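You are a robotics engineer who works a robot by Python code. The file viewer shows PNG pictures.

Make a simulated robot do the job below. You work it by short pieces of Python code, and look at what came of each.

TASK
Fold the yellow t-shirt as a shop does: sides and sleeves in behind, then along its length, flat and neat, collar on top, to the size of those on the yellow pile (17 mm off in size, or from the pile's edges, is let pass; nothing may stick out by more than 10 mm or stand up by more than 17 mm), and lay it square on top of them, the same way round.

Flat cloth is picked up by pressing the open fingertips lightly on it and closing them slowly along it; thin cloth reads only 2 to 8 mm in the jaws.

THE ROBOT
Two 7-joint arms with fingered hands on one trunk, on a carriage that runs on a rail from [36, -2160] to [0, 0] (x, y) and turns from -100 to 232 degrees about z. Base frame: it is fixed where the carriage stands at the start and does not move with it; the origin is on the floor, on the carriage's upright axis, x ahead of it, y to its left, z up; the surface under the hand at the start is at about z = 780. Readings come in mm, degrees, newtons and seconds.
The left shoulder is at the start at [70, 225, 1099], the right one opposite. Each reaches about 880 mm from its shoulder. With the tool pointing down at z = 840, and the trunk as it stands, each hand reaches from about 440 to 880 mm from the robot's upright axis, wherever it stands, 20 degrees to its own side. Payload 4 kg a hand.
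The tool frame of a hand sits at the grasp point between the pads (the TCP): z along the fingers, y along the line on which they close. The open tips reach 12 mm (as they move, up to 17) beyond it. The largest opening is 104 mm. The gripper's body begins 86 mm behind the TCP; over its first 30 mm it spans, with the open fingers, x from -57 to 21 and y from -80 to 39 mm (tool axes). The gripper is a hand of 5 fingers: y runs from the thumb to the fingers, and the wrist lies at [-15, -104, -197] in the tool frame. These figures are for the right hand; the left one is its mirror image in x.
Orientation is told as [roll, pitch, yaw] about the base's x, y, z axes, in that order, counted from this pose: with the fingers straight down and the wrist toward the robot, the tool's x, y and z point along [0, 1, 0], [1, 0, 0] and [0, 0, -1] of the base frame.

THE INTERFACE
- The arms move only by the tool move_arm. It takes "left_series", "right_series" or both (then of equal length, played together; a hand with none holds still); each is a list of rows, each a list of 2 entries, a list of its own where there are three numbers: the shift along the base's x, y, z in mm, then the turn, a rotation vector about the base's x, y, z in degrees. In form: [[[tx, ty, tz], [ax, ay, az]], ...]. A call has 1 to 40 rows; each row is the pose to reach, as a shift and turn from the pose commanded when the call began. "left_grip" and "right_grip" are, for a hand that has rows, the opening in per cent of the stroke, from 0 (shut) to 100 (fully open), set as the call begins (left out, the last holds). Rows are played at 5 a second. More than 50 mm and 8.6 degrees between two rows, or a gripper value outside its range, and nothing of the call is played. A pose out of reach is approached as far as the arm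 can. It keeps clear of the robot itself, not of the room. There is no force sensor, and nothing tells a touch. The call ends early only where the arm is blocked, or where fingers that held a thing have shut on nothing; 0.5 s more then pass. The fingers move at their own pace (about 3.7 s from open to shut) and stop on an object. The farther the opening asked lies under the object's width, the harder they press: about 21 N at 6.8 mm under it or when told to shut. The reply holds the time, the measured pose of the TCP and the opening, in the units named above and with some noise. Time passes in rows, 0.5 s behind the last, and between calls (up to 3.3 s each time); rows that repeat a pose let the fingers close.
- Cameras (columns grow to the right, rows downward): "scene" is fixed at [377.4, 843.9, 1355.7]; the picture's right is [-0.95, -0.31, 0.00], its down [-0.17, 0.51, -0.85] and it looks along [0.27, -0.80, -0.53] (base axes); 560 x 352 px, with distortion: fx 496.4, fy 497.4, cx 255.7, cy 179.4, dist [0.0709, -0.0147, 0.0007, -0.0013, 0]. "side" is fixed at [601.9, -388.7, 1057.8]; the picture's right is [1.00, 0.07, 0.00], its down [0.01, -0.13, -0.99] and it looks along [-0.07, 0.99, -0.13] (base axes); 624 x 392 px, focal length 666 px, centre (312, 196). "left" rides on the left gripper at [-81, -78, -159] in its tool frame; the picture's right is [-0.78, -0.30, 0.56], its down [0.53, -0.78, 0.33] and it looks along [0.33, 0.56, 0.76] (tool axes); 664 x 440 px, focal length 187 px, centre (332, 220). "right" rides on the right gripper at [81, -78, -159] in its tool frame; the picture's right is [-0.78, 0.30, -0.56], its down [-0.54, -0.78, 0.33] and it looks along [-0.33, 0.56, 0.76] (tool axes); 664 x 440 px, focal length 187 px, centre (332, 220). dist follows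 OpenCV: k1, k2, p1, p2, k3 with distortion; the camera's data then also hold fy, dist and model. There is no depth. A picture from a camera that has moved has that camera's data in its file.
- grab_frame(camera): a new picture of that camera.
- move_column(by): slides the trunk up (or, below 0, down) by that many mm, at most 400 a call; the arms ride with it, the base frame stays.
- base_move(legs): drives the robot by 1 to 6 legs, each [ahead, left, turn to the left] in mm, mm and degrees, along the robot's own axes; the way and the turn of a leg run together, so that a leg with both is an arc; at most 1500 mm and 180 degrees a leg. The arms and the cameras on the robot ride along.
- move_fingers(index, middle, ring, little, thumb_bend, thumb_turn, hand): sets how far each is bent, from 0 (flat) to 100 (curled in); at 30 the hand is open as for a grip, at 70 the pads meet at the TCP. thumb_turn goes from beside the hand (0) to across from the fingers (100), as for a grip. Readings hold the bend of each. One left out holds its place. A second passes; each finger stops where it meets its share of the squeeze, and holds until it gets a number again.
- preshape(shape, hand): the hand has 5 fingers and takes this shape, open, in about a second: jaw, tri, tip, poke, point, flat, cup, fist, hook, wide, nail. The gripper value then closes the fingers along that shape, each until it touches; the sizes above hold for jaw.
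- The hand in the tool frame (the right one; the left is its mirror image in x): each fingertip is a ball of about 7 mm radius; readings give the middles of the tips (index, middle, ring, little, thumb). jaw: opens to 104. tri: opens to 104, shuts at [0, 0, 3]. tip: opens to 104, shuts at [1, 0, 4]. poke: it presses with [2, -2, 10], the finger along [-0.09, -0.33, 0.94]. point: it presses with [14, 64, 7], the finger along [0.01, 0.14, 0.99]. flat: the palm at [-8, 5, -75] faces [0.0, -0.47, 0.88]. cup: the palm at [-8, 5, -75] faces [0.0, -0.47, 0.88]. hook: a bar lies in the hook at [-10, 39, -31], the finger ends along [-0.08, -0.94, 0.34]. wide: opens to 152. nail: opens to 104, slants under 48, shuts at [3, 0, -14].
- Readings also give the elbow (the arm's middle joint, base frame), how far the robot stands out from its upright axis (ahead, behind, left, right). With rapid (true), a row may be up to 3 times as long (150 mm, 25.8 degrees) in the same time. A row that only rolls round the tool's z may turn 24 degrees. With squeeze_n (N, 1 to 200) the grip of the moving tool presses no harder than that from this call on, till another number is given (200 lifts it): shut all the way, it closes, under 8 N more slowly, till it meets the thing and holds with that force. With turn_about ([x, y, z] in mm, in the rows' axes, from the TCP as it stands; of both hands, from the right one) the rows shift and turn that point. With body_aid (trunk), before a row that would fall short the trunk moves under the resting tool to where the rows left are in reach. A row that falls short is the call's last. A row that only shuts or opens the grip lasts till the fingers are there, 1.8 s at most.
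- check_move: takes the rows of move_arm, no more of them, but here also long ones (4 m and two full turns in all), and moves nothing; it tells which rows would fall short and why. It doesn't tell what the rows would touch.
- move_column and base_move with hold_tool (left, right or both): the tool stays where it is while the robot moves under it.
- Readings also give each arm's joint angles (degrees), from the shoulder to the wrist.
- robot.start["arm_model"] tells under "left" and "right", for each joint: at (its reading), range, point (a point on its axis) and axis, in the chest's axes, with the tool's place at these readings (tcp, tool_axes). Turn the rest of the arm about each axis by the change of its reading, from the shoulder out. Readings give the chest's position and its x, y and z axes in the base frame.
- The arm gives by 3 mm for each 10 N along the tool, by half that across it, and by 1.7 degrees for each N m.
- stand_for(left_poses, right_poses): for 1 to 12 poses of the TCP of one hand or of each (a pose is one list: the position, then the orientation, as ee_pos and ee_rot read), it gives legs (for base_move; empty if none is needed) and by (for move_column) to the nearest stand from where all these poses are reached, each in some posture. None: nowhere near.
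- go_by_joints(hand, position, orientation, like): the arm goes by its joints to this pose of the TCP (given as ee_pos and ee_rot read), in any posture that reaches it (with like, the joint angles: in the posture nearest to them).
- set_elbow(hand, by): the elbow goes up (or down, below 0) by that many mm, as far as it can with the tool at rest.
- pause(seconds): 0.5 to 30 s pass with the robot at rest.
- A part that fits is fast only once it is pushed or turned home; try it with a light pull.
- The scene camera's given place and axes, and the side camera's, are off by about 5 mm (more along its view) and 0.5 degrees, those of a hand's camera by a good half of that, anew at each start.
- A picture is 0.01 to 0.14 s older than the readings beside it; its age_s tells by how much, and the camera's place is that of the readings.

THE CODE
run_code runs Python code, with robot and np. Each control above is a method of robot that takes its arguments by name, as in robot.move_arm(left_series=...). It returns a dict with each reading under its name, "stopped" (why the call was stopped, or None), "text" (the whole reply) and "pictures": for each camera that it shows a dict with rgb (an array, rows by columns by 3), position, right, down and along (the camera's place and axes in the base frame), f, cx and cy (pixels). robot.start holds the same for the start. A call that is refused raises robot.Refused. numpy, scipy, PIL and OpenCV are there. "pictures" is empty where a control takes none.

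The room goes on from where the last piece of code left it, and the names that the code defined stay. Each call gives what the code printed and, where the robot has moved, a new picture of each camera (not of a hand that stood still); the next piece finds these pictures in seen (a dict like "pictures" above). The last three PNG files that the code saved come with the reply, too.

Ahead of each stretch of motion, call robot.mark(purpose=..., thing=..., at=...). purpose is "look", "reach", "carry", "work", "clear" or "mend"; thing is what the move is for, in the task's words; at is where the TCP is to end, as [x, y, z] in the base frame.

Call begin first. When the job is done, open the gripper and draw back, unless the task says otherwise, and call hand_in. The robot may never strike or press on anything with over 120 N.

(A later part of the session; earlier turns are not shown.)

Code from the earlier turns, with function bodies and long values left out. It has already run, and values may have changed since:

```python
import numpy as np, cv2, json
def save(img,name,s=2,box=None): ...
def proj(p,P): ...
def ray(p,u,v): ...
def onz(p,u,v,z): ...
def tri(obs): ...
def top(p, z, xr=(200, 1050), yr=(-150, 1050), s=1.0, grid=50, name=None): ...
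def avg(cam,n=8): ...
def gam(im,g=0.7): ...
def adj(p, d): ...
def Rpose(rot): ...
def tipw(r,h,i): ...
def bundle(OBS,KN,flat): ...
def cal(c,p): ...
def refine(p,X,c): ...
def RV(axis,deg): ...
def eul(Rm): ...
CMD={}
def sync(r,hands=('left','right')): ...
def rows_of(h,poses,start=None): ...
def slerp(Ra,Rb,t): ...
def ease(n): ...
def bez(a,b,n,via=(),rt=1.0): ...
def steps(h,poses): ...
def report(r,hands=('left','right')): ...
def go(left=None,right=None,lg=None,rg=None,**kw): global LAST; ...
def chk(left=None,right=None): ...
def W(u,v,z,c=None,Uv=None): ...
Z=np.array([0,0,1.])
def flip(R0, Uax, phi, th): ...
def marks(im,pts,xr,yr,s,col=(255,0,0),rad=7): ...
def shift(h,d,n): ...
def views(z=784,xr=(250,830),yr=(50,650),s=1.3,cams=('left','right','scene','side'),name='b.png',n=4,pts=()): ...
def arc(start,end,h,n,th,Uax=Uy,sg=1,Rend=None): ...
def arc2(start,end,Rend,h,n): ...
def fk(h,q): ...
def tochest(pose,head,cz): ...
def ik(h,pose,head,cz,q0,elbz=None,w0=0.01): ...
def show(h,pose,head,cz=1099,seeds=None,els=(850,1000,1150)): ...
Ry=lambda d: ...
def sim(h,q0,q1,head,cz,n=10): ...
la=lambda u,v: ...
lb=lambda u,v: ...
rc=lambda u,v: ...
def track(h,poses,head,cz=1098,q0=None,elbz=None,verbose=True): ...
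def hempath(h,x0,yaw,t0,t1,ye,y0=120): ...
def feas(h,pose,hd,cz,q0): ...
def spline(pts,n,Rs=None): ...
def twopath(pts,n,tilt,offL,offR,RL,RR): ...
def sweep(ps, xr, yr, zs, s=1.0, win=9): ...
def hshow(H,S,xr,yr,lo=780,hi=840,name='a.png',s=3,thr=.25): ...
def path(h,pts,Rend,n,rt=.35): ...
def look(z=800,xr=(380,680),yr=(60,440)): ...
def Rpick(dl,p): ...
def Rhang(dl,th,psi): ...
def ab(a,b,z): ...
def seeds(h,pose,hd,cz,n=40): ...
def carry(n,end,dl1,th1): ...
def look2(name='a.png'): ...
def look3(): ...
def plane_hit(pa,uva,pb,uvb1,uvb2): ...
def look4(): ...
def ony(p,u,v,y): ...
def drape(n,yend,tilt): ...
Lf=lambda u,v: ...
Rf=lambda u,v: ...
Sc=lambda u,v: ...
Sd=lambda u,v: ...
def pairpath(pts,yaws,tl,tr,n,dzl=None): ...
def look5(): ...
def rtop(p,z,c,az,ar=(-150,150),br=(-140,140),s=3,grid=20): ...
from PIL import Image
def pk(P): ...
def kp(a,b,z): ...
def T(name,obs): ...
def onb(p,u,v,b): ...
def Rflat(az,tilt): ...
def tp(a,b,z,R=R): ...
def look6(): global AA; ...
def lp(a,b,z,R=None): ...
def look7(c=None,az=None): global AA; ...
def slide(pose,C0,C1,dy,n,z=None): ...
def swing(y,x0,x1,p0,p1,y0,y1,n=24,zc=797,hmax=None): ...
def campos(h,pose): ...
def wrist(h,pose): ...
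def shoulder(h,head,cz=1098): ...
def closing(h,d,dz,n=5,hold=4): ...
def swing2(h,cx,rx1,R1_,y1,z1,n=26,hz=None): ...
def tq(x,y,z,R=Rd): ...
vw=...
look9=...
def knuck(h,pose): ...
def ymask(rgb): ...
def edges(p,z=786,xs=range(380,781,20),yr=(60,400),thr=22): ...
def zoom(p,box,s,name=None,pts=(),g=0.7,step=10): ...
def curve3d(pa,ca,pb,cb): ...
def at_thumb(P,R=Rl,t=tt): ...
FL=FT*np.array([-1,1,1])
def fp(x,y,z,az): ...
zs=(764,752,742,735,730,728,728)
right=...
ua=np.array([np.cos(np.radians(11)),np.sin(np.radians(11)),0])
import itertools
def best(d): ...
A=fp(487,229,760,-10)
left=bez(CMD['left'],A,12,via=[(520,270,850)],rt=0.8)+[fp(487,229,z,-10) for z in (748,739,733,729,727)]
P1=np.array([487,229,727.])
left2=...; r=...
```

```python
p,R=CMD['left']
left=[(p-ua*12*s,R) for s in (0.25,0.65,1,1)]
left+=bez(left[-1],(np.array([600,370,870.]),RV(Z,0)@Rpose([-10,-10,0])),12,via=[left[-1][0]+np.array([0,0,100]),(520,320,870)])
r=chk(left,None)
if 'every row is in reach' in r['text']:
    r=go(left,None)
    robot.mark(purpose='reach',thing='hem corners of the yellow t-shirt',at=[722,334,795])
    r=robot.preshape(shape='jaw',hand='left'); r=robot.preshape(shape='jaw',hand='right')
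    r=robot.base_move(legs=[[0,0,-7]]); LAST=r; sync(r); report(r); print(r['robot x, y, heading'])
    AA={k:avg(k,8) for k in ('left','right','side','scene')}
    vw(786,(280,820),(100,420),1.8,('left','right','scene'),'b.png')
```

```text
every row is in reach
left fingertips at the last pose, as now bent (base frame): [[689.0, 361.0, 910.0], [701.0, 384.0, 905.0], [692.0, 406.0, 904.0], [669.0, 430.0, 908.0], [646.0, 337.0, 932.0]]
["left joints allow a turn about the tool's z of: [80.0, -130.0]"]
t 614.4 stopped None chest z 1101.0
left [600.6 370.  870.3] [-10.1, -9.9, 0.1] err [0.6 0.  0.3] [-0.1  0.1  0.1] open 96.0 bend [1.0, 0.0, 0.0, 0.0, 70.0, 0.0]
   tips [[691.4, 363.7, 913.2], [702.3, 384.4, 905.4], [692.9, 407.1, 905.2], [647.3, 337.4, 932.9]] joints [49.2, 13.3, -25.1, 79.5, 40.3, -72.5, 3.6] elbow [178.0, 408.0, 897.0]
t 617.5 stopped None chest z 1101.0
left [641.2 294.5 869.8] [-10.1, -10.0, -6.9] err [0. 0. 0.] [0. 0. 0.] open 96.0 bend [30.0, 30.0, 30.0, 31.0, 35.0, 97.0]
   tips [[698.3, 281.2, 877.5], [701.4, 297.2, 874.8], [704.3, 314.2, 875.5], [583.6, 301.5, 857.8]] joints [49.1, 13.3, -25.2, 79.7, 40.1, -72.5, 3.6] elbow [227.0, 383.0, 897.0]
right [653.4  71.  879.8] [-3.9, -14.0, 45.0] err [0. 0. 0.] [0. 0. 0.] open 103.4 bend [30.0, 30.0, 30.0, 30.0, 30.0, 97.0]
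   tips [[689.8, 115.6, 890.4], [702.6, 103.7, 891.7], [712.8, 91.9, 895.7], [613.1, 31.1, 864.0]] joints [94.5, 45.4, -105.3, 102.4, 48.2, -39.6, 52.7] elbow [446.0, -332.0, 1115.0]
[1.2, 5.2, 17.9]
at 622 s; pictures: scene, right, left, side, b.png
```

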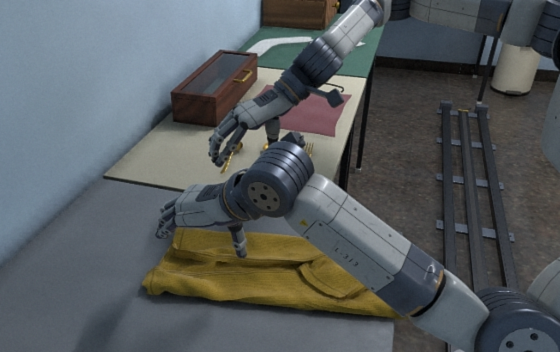

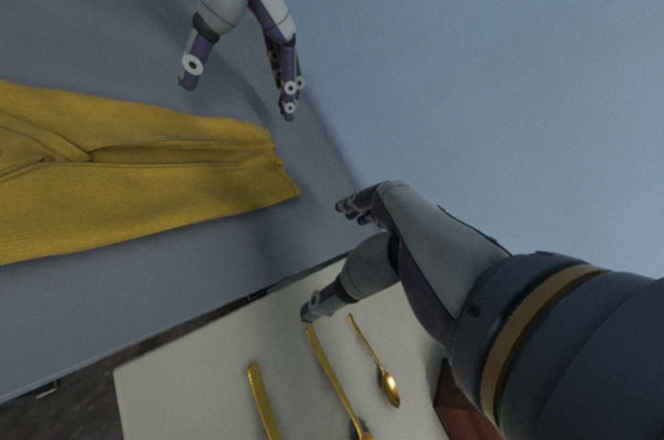

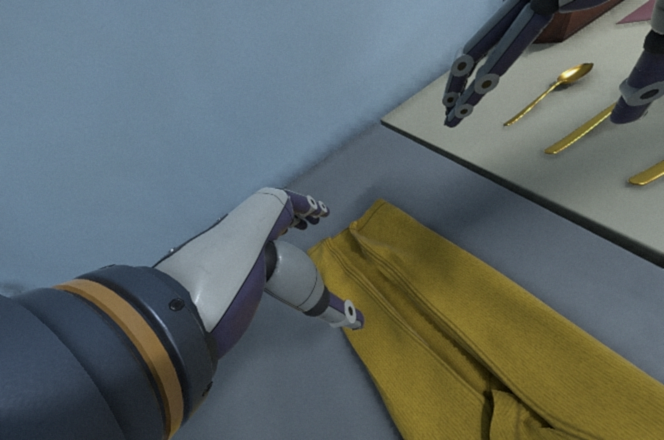

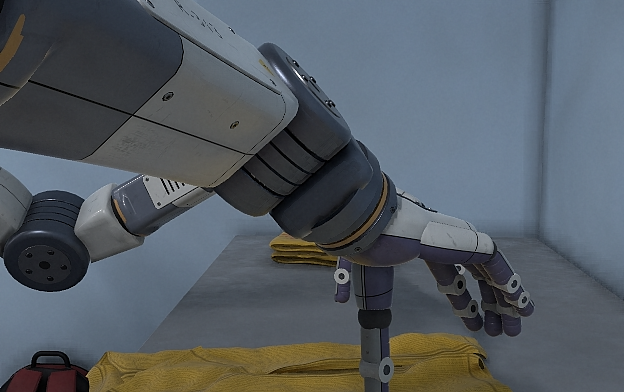

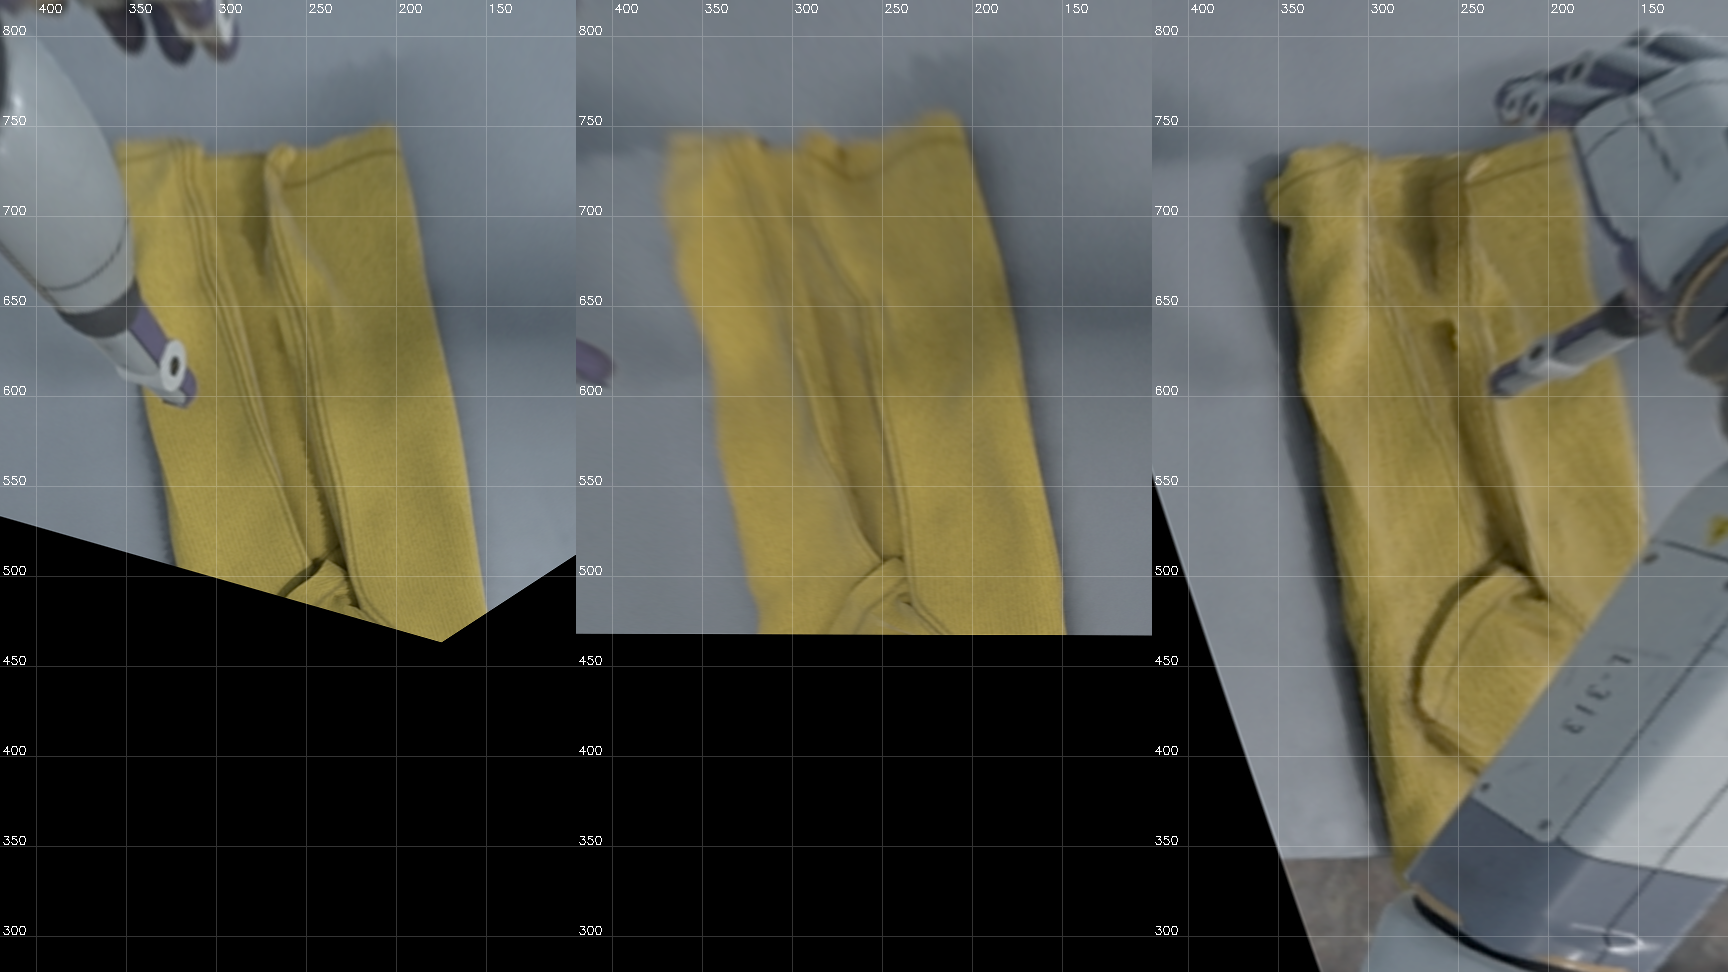

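```python
def sh(h): 
    r=LAST; c=np.array(r['chest position']); return None
print(LAST['chest position'],LAST['robot x, y, heading'])
off=np.array([1.2,5.2,0])
TJ={'right':np.array([[6,22,3.7],[-11,22,4.3],[-28,23,0.3],[0,-23,3.4]]),'left':np.array([[-6,22,3.7],[11,22,4.3],[28,23,0.3],[0,-23,3.4]])}
thL=np.array([709,334,793.]); thR=np.array([716,210,791.5])
res=[]
for hd in (17.9,):
  for rl,pl_,yl in itertools.product((-6,-9,-12,-15),(-2,1,4),(-14,-8,-2,4)):
    RLx=RV(Z,yl)@Rpose([rl,pl_,0]); PL_=thL-RLx@TJ['left'][3]
    dl=np.linalg.norm(wrist('left',(PL_,RLx))-shoulder('left',hd,1101)-off)
    if dl>657: continue
    for rr,pr_,yr in itertools.product((3,6,9,12,15),(-2,1,4),(28,34,40,46)):
        RRx=RV(Z,yr)@Rpose([rr,pr_,0]); PR_=thR-RRx@TJ['right'][3]
        dr=np.linalg.norm(wrist('right',(PR_,RRx))-shoulder('right',hd,1101)-off)
        if dr>657: continue
        dv_=campos('left',(PL_,RLx))-campos('right',(PR_,RRx))
        if np.linalg.norm(dv_)>62 and dv_[1]>40:
            zl=(PL_+TJ['left']@RLx.T)[:,2]; zr=(PR_+TJ['right']@RRx.T)[:,2]
            cost=abs(zl[0]-790)+abs(zl[1]-790)+abs(zr[0]-788.5)+abs(zr[1]-788.5)+0.08*abs(yl-11)+0.08*abs(yr-11)
            res.append((round(cost,1),(rl,pl_,yl),(rr,pr_,yr),round(dl),round(dr),dv_.round().tolist(),zl.round(1).tolist(),zr.round(1).tolist()))
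res.sort(); 
for x in res[:8]: print(x)
```

```text
[-0.0, 1.2, 1101.0] [1.2, 5.2, 17.9]
(np.float64(9.2), (-12, 1, 4), (3, 4, 46), 655, 651, [26.0, 56.0, 8.0], [793.2, 789.0, 789.4, 793.0], [788.4, 786.9, 789.9, 791.5])
(np.float64(9.3), (-9, 1, 4), (6, 1, 46), 653, 645, [27.0, 59.0, 5.0], [792.9, 789.6, 790.9, 793.0], [791.0, 788.7, 790.9, 791.5])
(np.float64(9.6), (-9, 1, 4), (3, 1, 46), 653, 642, [33.0, 53.0, 8.0], [792.9, 789.6, 790.9, 793.0], [790.7, 789.2, 792.3, 791.5])
(np.float64(9.7), (-12, 1, 4), (6, 1, 40), 655, 640, [25.0, 60.0, 7.0], [793.2, 789.0, 789.4, 793.0], [791.0, 788.7, 790.9, 791.5])
(np.float64(9.8), (-12, 1, 4), (6, 4, 46), 655, 654, [20.0, 62.0, 5.0], [793.2, 789.0, 789.4, 793.0], [788.7, 786.3, 788.4, 791.5])
(np.float64(9.8), (-6, 1, -2), (9, 1, 46), 657, 648, [14.0, 62.0, -2.0], [792.5, 790.2, 792.4, 793.0], [791.4, 788.1, 789.4, 791.5])
(np.float64(9.9), (-9, 1, 4), (9, 1, 46), 653, 648, [20.0, 65.0, 2.0], [792.9, 789.6, 790.9, 793.0], [791.4, 788.1, 789.4, 791.5])
(np.float64(10.0), (-12, 1, 4), (3, 1, 40), 655, 638, [31.0, 53.0, 11.0], [793.2, 789.0, 789.4, 793.0], [790.7, 789.2, 792.3, 791.5])
at 622 s; pictures: none, as the robot has not moved
```

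```python
RLg=RV(Z,4)@Rpose([-11,1.5,0]); RRg=RV(Z,42)@Rpose([7,3,0])
Lq=(thL-RLg@TJ['left'][3],RLg); Rq=(thR-RRg@TJ['right'][3],RRg)
print(Lq[0],Rq[0],np.linalg.norm(campos('left',Lq)-campos('right',Rq)),(Lq[0]+TJ['left']@RLg.T).round(1),(Rq[0]+TJ['right']@RRg.T).round(1))
left=bez(CMD['left'],Lq,16,via=[np.array([690,345,870.]),Lq[0]+np.array([-2,0,40.])],rt=0.9); right=bez(CMD['right'],Rq,16,via=[np.array([700,160,880.]),Rq[0]+np.array([0,0,45.])],rt=0.8)
dmin=min(np.linalg.norm(campos('left',a)-campos('right',b)) for a,b in zip(left,right)); print(dmin)
r=chk(left,right)
if 'every row is in reach' in r['text'] and dmin>60:
    r=go(left,right,lg=30,rg=30)
    look9(); zoom(AA['side'],(380,290,600,392),5,'b.png'); zoom(AA['scene'],(115,190,265,310),7,'a.png')
```

```text
[731.97800987 336.25711374 795.73431892] [733.47741586 225.17916524 793.66630507] 61.56966998453263 [[754.3 331.2 792.7]
 [753.1 347.7 788.8]
 [752.9 365.2 789.5]
 [709.  334.  793. ]] [[745.4 244.5 789.6]
 [756.5 232.  786.9]
 [769.  219.8 788.8]
 [716.  210.  791.5]]
61.56966998453263
every row is in reach
left fingertips at the last pose, as now bent (base frame): [[791.0, 333.0, 792.0], [790.0, 349.0, 788.0], [790.0, 367.0, 789.0], [785.0, 385.0, 805.0], [673.0, 331.0, 796.0]]
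right fingertips at the last pose, as now bent (base frame): [[772.0, 268.0, 788.0], [784.0, 256.0, 785.0], [796.0, 243.0, 787.0], [806.0, 230.0, 804.0], [689.0, 185.0, 795.0]]
["left joints allow a turn about the tool's z of: [0.0, -30.0]", "right joints allow a turn about the tool's z of: [40.0, -10.0]"]
t 628.8 stopped None chest z 1100.1
left [732.  335.3 797.5] [-10.6, 1.3, 3.8] err [ 0.  -1.   1.8] [ 0.4 -0.2 -0.2] open 32.3 bend [58.0, 58.0, 58.0, 58.0, 58.0, 100.0]
   tips [[756.2, 330.8, 794.9], [754.2, 347.2, 791.5], [753.2, 363.7, 792.1], [708.3, 332.6, 795.3]] joints [72.1, -0.3, -29.6, 19.6, 41.5, -54.6, -4.9] elbow [314.0, 326.0, 1012.0]
right [733.6 224.3 793.7] [7.2, 2.9, 42.2] err [ 0.1 -0.9  0. ] [0.2 0.1 0.2] open 32.2 bend [58.0, 58.0, 58.0, 57.0, 57.0, 100.0]
   tips [[745.7, 244.5, 790.0], [757.3, 231.5, 789.0], [769.5, 219.3, 788.1], [715.1, 208.9, 792.3]] joints [80.8, 0.7, -92.6, 26.8, 94.6, -46.3, 1.7] elbow [451.0, -74.0, 1045.0]
at 629 s; pictures: scene, right, left, side, c.png, b.png, a.png
```

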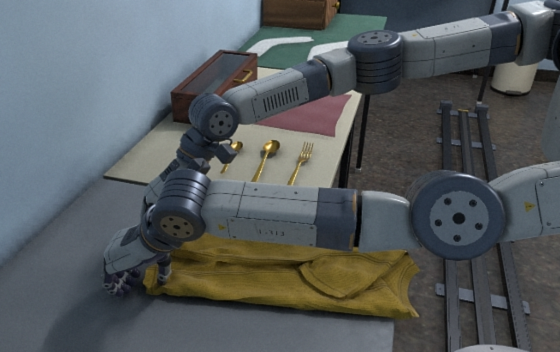

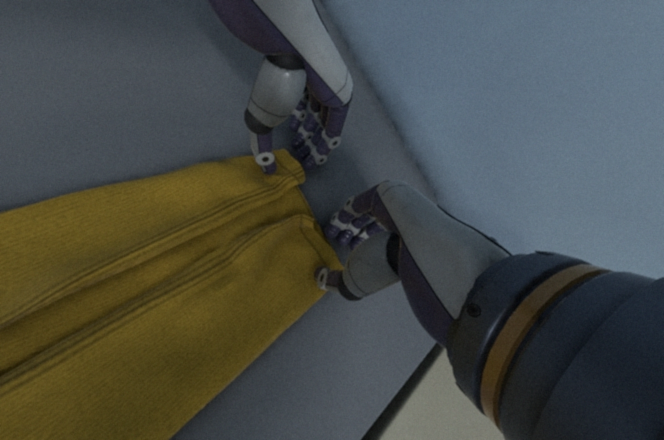

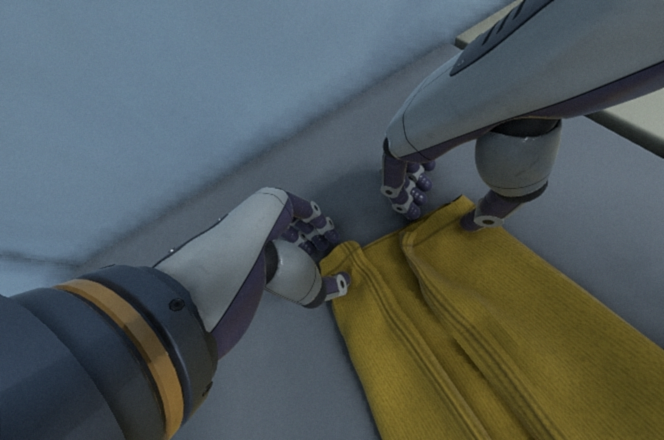

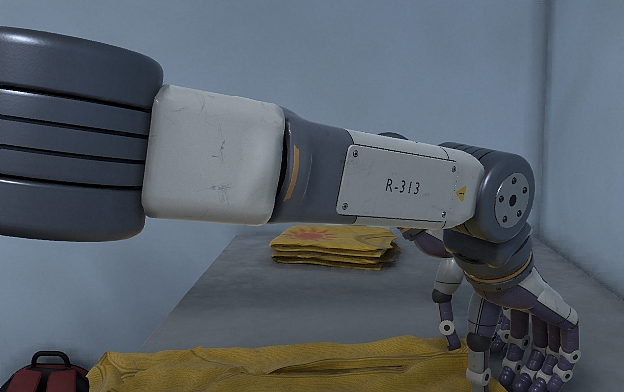

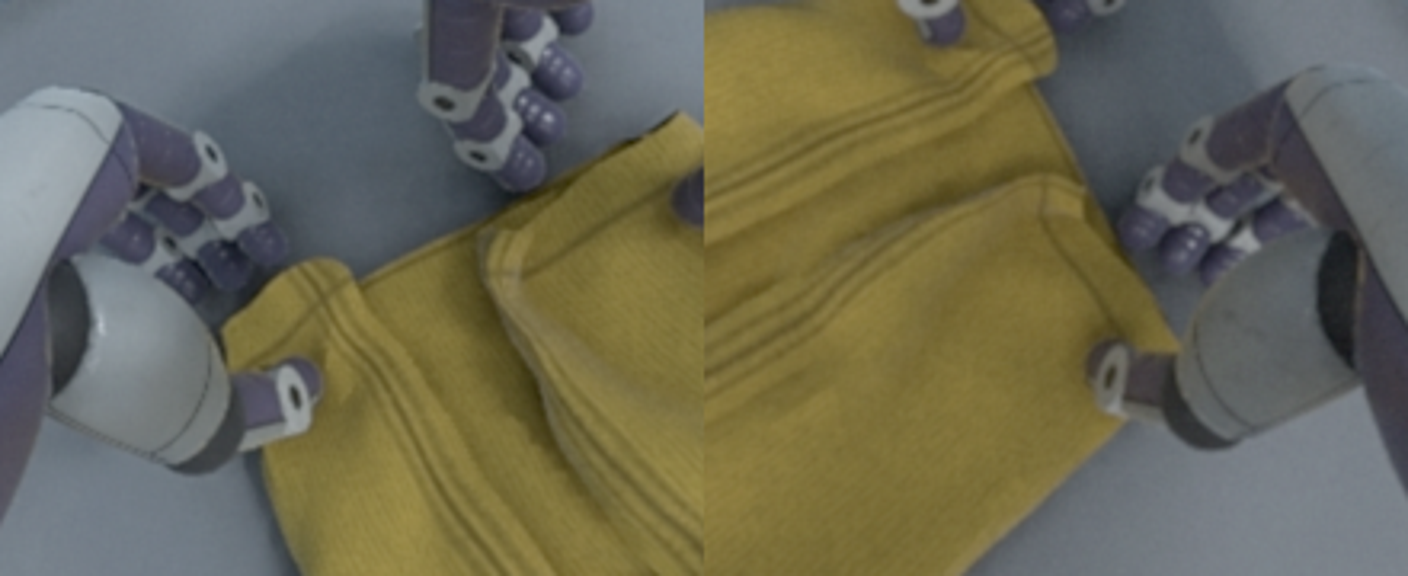

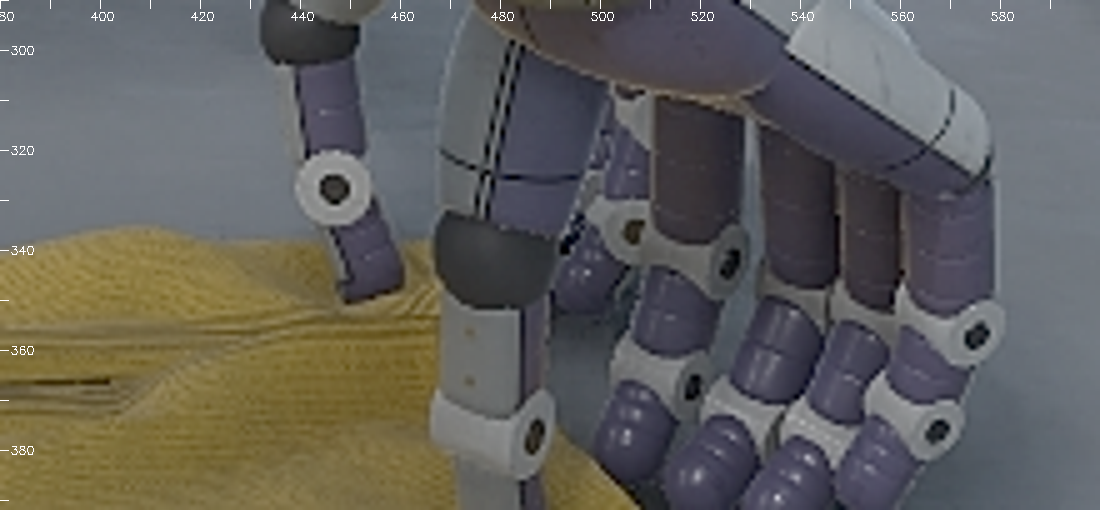

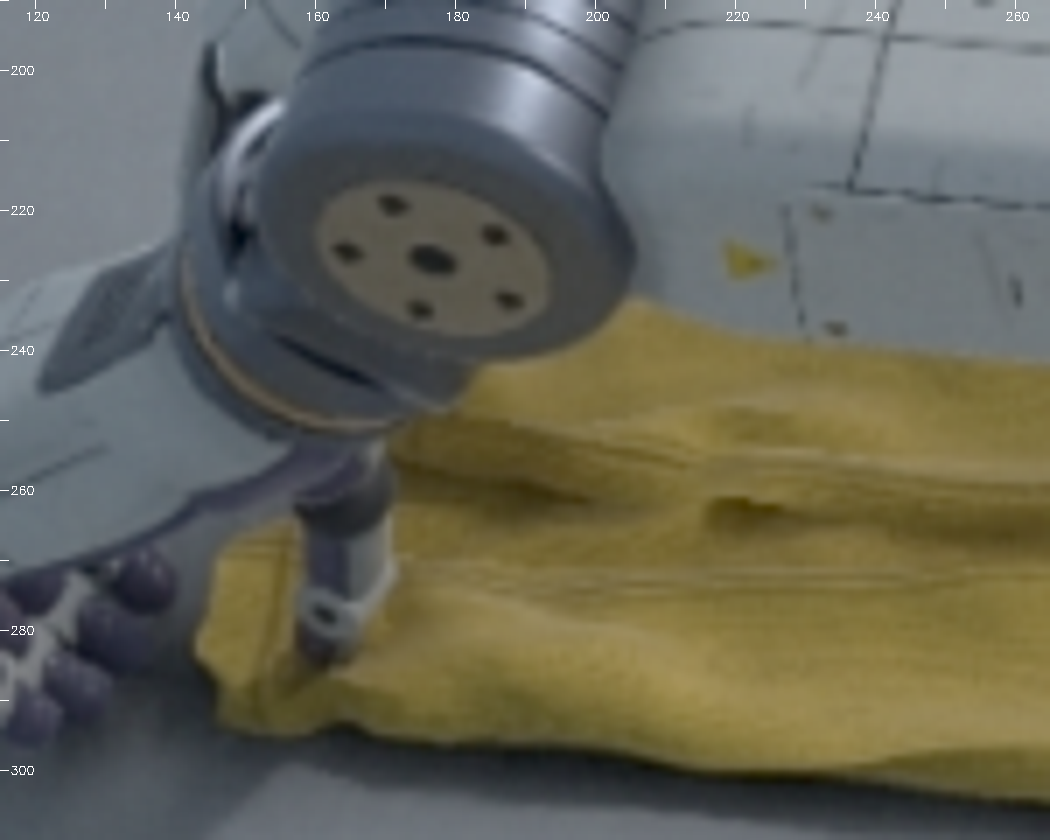

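```python
L1=closing('left',15,0.3,n=6,hold=3); R1=closing('right',15,-0.6,n=6,hold=3)
r=go(L1,R1,lg=0,rg=0)
look9(); c1=Image.open('c.png').copy(); c1.save('a.png')
left=bez(CMD['left'],(CMD['left'][0]+np.array([-3,-1,28]),CMD['left'][1]),4); right=bez(CMD['right'],(CMD['right'][0]+np.array([-3,0,29]),CMD['right'][1]),4)
robot.mark(purpose='work',thing='yellow t-shirt (fold along its length, hem to collar)',at=[355,150,805])
r=go(left,right)
look9(); zoom(AA['side'],(380,290,600,392),5,'b.png');
```

```text
["left joints allow a turn about the tool's z of: [20.0, -50.0]", "right joints allow a turn about the tool's z of: [50.0, -20.0]"]
t 631.2 stopped None chest z 1101.7
left [716.8 334.1 798.3] [-10.7, 1.3, 3.9] err [-0.2 -1.1  2.3] [ 0.3 -0.2 -0.1] open 0.0 bend [68.0, 71.0, 72.0, 72.0, 70.0, 100.0]
   tips [[722.3, 324.9, 794.6], [715.9, 346.7, 792.6], [714.2, 360.5, 792.4], [712.0, 334.1, 795.3]] joints [65.8, 3.7, -30.6, 34.2, 39.5, -59.8, 0.8] elbow [296.0, 344.0, 978.0]
right [722.1 214.7 794. ] [7.2, 2.8, 42.2] err [-0.2 -0.4  0.9] [ 0.3 -0.   0.2] open 0.0 bend [68.0, 70.0, 72.0, 72.0, 69.0, 100.0]
   tips [[719.6, 222.5, 790.1], [734.1, 209.3, 787.7], [740.3, 193.4, 790.9], [713.9, 208.0, 790.7]] joints [82.4, 6.2, -97.9, 37.9, 94.2, -44.0, 9.3] elbow [462.0, -105.0, 1054.0]
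["left joints allow a turn about the tool's z of: [20.0, -50.0]", "right joints allow a turn about the tool's z of: [60.0, -20.0]"]
t 634.2 stopped None chest z 1101.7
left [714.2 333.1 823.9] [-10.7, 1.4, 3.8] err [ 0.2 -1.1 -0.1] [ 0.3 -0.1 -0.2] open 0.0 bend [65.0, 71.0, 72.0, 72.0, 70.0, 100.0]
   tips [[723.2, 329.1, 818.3], [715.4, 341.7, 816.1], [712.4, 361.0, 817.7], [712.0, 332.9, 820.9]] joints [66.1, 4.8, -30.5, 39.0, 39.0, -63.9, 3.2] elbow [294.0, 351.0, 980.0]
right [719.6 215.  821.6] [7.2, 2.8, 42.2] err [ 0.3 -0.1 -0.5] [ 0.3 -0.   0.2] open 0.0 bend [69.0, 70.0, 72.0, 72.0, 69.0, 100.0]
   tips [[717.1, 222.8, 817.7], [731.6, 209.6, 815.3], [737.8, 193.7, 818.5], [711.4, 208.3, 818.3]] joints [85.1, 8.0, -97.6, 42.1, 93.0, -46.1, 12.4] elbow [466.0, -115.0, 1070.0]
at 634 s; pictures: scene, right, left, side, a.png, c.png, b.png
```

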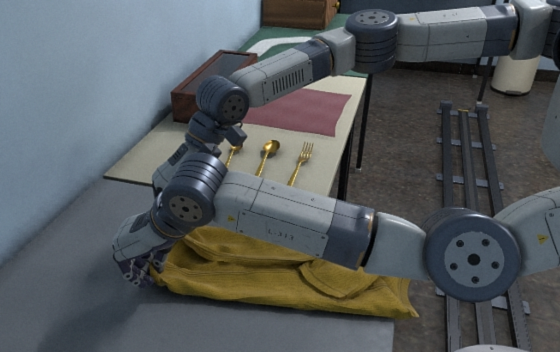

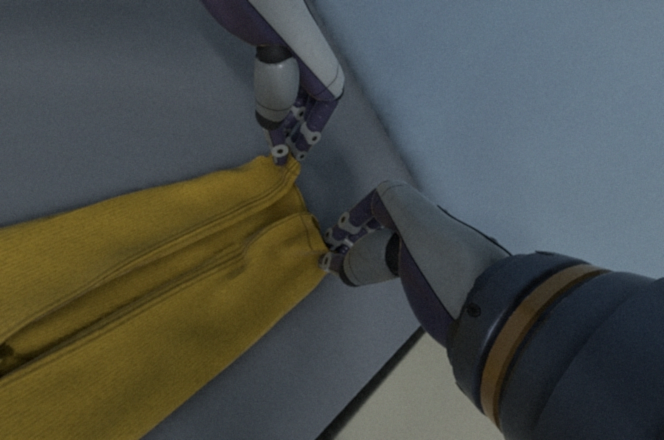

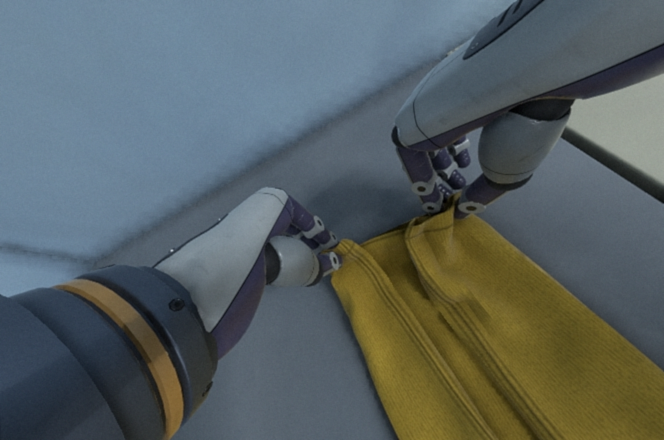

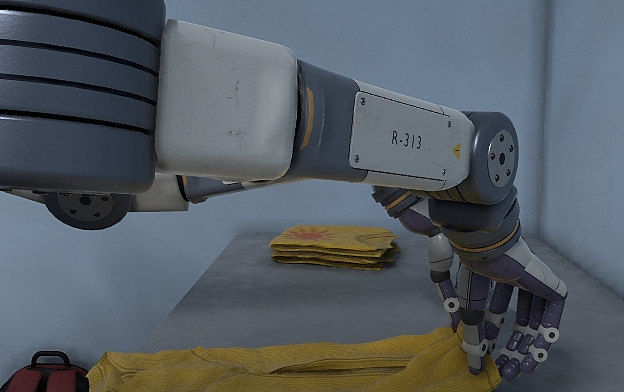

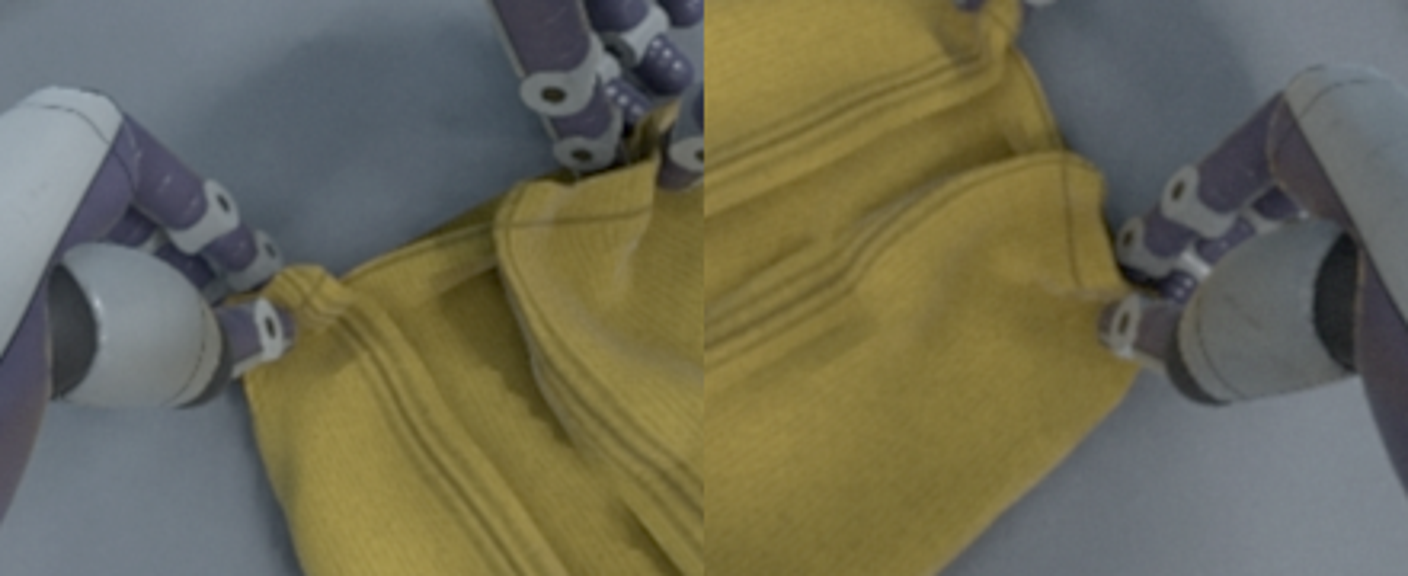

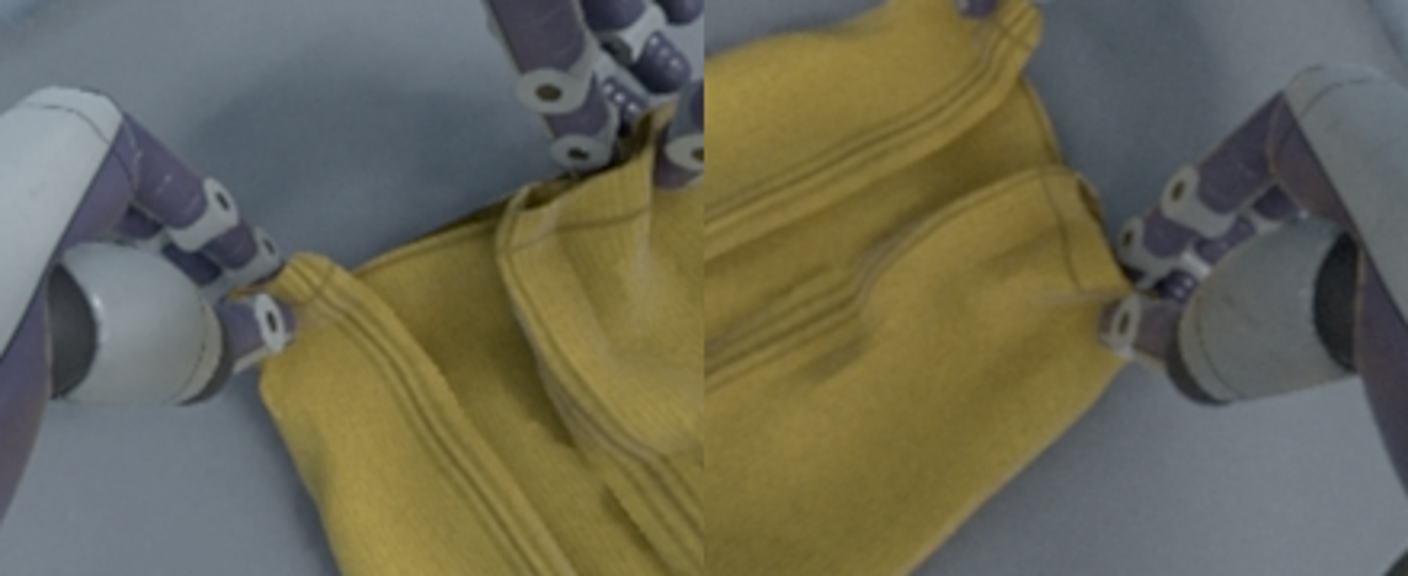

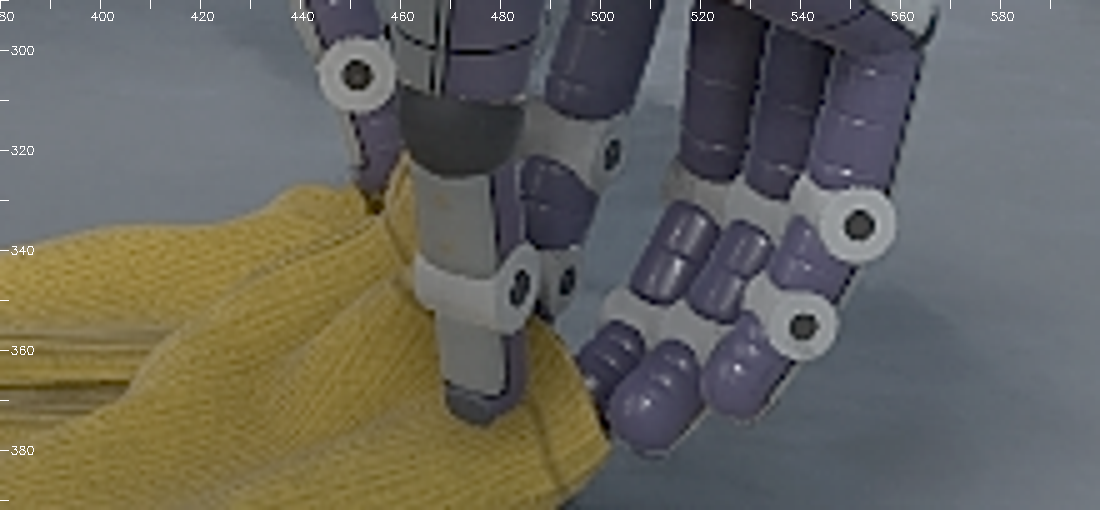

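```python
phi=np.radians(10.95); nU=np.array([np.cos(phi),np.sin(phi),0]); nV=np.array([-np.sin(phi),np.cos(phi),0])
def arc3(h,E,RE,n=30,ztop=None):
    p0,R0=CMD[h]; E=np.array(E,float)
    C=(np.array([p0[0],p0[1],0])+np.array([E[0],E[1],0]))/2
    F=C-nU*((np.array([p0[0],p0[1],0])-C)@nU)*0  # centre
    d=np.array([p0[0],p0[1],0])-C; rr=np.linalg.norm(d); d/=rr
    zb=797.; th0=np.arcsin((p0[2]-zb)/ztop); th1=np.pi-np.arcsin((E[2]-zb)/ztop)
    out=[]
    for s in ease(n):
        th=th0+(th1-th0)*s
        k=np.cos(th)/(np.cos(th0) if np.cos(th)>0 else -np.cos(th1))
        P=C+d*rr*k; P[2]=zb+ztop*np.sin(th)
        out.append((P,slerp(R0,RE,min(1,s*1.1))))
    return out
EL=(337,265,822); ER=(383,149,820)
RLe=RV(Z,-2)@Rpose([-6,-25,0]); RRe=RV(Z,55)@Rpose([6,-25,0])
Ls=arc3('left',EL,RLe,ztop=170); Rs=arc3('right',ER,RRe,ztop=160)
for a_,b_ in list(zip(Ls,Rs))[::3]+[(Ls[-1],Rs[-1])]: print(np.round(a_[0]),np.round(b_[0]),round(np.linalg.norm(a_[0]-b_[0])),np.round(campos('left',a_)-campos('right',b_)))
r=chk(Ls,Rs)
o=track('left',Ls[2::3],17.9,cz=1101); o=track('right',Rs[2::3],17.9,cz=1101)
```

```text
[712. 334. 833.] [718. 215. 830.] 119 [16. 67.  4.]
[700. 332. 866.] [707. 213. 862.] 119 [13. 73.  6.]
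[673. 327. 905.] [683. 208. 898.] 119 [ 7. 80.  7.]
[629. 319. 940.] [643. 200. 932.] 120 [-2. 89.  9.]
[569. 308. 963.] [590. 190. 953.] 120 [-12.  98.  10.]
[502. 295. 966.] [530. 178. 956.] 121 [-24. 108.  10.]
[439. 284. 948.] [474. 167. 939.] 122 [-35. 117.   9.]
[389. 275. 916.] [429. 158. 909.] 123 [-45. 126.   7.]
[357. 269. 877.] [401. 153. 872.] 124 [-52. 134.   5.]
[341. 266. 841.] [387. 150. 838.] 125 [-55. 136.   3.]
[337. 265. 822.] [383. 149. 820.] 125 [-56. 136.   2.]
left hand would fall short: row 23, 24, 25, 26, 27, 28, 29, 30 (row 23: joint 4 at its end (1 is at the shoulder); short by 19.0 mm and 1.0 degrees; the last pose is in reach with the trunk moved by 50.0 mm; with body_aid the robot looks for a place from which the rows are in reach)
left fingertips at the last pose, as now bent (base frame): [[347.0, 259.0, 821.0], [341.0, 273.0, 817.0], [339.0, 292.0, 819.0], [336.0, 308.0, 829.0], [335.0, 265.0, 818.0]]
right fingertips at the last pose, as now bent (base frame): [[380.0, 157.0, 818.0], [397.0, 147.0, 816.0], [406.0, 133.0, 817.0], [418.0, 122.0, 827.0], [378.0, 143.0, 812.0]]
0 [705 333 854] hd 18 [ 65   7 -30  48  39 -68   6] err 0.0 marg 30 1 el [285 364 971]
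1 [684 329 892] hd 18 [ 62  11 -30  62  38 -74  11] err 0.0 marg 34 1 el [270 382 958]
2 [646 322 929] hd 18 [ 58  15 -28  78  38 -80  16] err 0.0 marg 34 5 el [248 402 941]
3 [590 311 957] hd 18 [ 53  20 -26  96  39 -86  21] err 0.0 marg 28 5 el [219 421 921]
4 [524 299 967] hd 18 [ 46  25 -23 113  39 -90  25] err 0.0 marg 24 5 el [181 437 897]
5 [459 287 956] hd 18 [ 36  29 -19 129  39 -91  29] err 0.0 marg 14 3 el [129 447 869]
6 [404 277 928] hd 18 [ 22  33 -15 141  35 -86  29] err 0.0 marg 2 3 el [ 60 448 842]
7 [366 270 890] hd 18 [  6  35 -10 144  35 -74  23] err 14.9 marg 0 3 el [-14 436 826]
8 [345 266 852] hd 18 [-10  23  -2 144  33 -67   5] err 18.2 marg 0 3 el [-76 352 789]
9 [337 265 822] hd 18 [-18  13   1 144  30 -64  -6] err 9.6 marg 0 3 el [-104  284  779]
0 [712 214 850] hd 18 [ 88  12 -98  50  91 -46  17] err 0.0 marg 34 1 el [ 471 -137 1088]
1 [693 210 886] hd 18 [ 92  17 -99  62  88 -45  24] err 0.0 marg 40 1 el [ 475 -168 1110]
2 [658 203 921] hd 18 [ 96  23 -99  76  82 -44  34] err 0.0 marg 46 1 el [ 475 -204 1132]
3 [609 193 948] hd 18 [ 99  29 -98  92  73 -45  45] err 0.0 marg 48 2 el [ 470 -241 1145]
4 [550 182 957] hd 18 [ 99  35 -97 107  61 -47  58] err 0.0 marg 36 3 el [ 464 -272 1143]
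5 [492 170 947] hd 18 [ 95  38 -95 121  48 -51  69] err 0.0 marg 23 3 el [ 461 -292 1123]
6 [442 161 920] hd 18 [ 88  40 -95 131  33 -55  77] err 0.0 marg 13 3 el [ 458 -301 1089]
7 [409 154 884] hd 18 [ 79  40 -97 136  17 -58  81] err 0.0 marg 7 3 el [ 453 -305 1047]
8 [390 150 848] hd 18 [  72   40 -100  137    5  -58   83] err 0.0 marg 7 3 el [ 444 -308 1012]
9 [383 149 820] hd 18 [  67   40 -101  135   -1  -58   84] err 0.0 marg 8 3 el [ 437 -309  992]
at 634 s; pictures: scene, side
```

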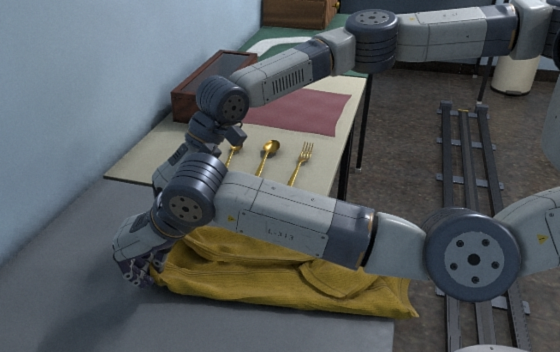

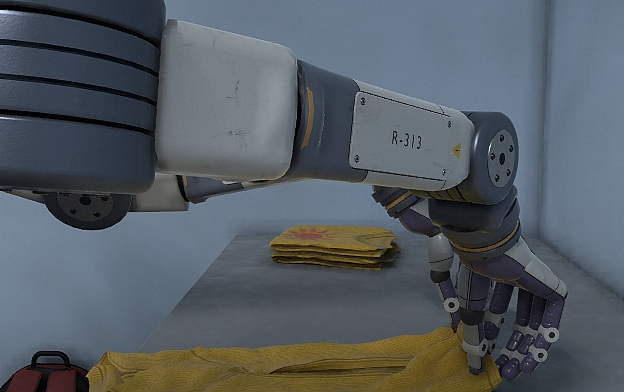

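```python
k=13
r=chk(Ls[:k],Rs[:k])
if 'every row is in reach' in r['text']:
    r=go(Ls[:k],Rs[:k])
    r=robot.move_column(by=70,hold_tool='both'); LAST=r; report(r); sync(r)
    AA={k_:avg(k_,4) for k_ in ('left','right','side','scene')}
    im=np.concatenate([gam(AA['left']['rgb']),gam(AA['right']['rgb'])],0)
    save(im,'a.png',s=1.6); zoom(AA['side'],(60,100,460,392),3,'b.png')
```

```text
every row is in reach
left fingertips at the last pose, as now bent (base frame): [[579.0, 302.0, 959.0], [571.0, 316.0, 956.0], [569.0, 334.0, 957.0], [567.0, 351.0, 968.0], [566.0, 307.0, 959.0]]
right fingertips at the last pose, as now bent (base frame): [[587.0, 198.0, 949.0], [603.0, 185.0, 947.0], [610.0, 170.0, 949.0], [623.0, 160.0, 959.0], [583.0, 183.0, 947.0]]
["left joints allow a turn about the tool's z of: [180.0, -150.0]", "right joints allow a turn about the tool's z of: [160.0, -130.0]"]
t 637.3 stopped None chest z 1101.2
left [568.4 306.8 962.6] [-8.9, -10.7, 1.8] err [-0.5 -0.8  0. ] [0.2 0.  0.2] open 0.0 bend [65.0, 71.0, 72.0, 72.0, 70.0, 100.0]
   tips [[578.2, 302.7, 958.8], [571.5, 315.7, 955.7], [568.7, 334.9, 957.4], [566.9, 306.8, 959.2]] joints [51.2, 22.3, -26.0, 102.0, 39.2, -87.5, 23.3] elbow [207.0, 430.0, 916.0]
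right [590.  189.  952.8] [7.4, -9.8, 47.6] err [ 0.1 -0.7 -0. ] [-0.   0.1 -0.2] open 0.0 bend [68.0, 70.0, 72.0, 72.0, 69.0, 100.0]
   tips [[587.3, 197.1, 949.8], [603.3, 185.7, 947.7], [610.6, 170.0, 949.5], [582.9, 183.2, 948.4]] joints [101.5, 30.9, -101.1, 96.9, 70.4, -43.5, 50.6] elbow [467.0, -251.1, 1157.0]
t 638.9 stopped None chest z 1171.5
left [568.5 307.  962.3] [-9.0, -10.5, 1.7] err [-0.4 -0.6 -0.3] [0.1 0.2 0.1] open 0.0 bend [65.0, 71.0, 72.0, 72.0, 70.0, 100.0]
   tips [[578.3, 302.9, 958.5], [571.6, 315.8, 955.3], [568.8, 335.1, 957.1], [567.0, 307.0, 958.9]] joints [42.9, 23.2, -27.3, 101.7, 36.1, -79.3, 21.7] elbow [176.0, 426.0, 952.0]
right [589.8 188.9 951.7] [7.5, -9.6, 47.6] err [-0.1 -0.8 -1.1] [-0.1  0.3 -0.1] open 0.0 bend [68.0, 70.0, 72.0, 72.0, 69.0, 100.0]
   tips [[587.1, 197.0, 948.7], [603.1, 185.6, 946.6], [610.4, 169.9, 948.3], [582.6, 183.1, 947.4]] joints [94.8, 30.3, -104.3, 96.4, 60.2, -38.8, 56.1] elbow [472.0, -247.0, 1192.0]
at 639 s; pictures: scene, right, left, side, a.png, b.png
```

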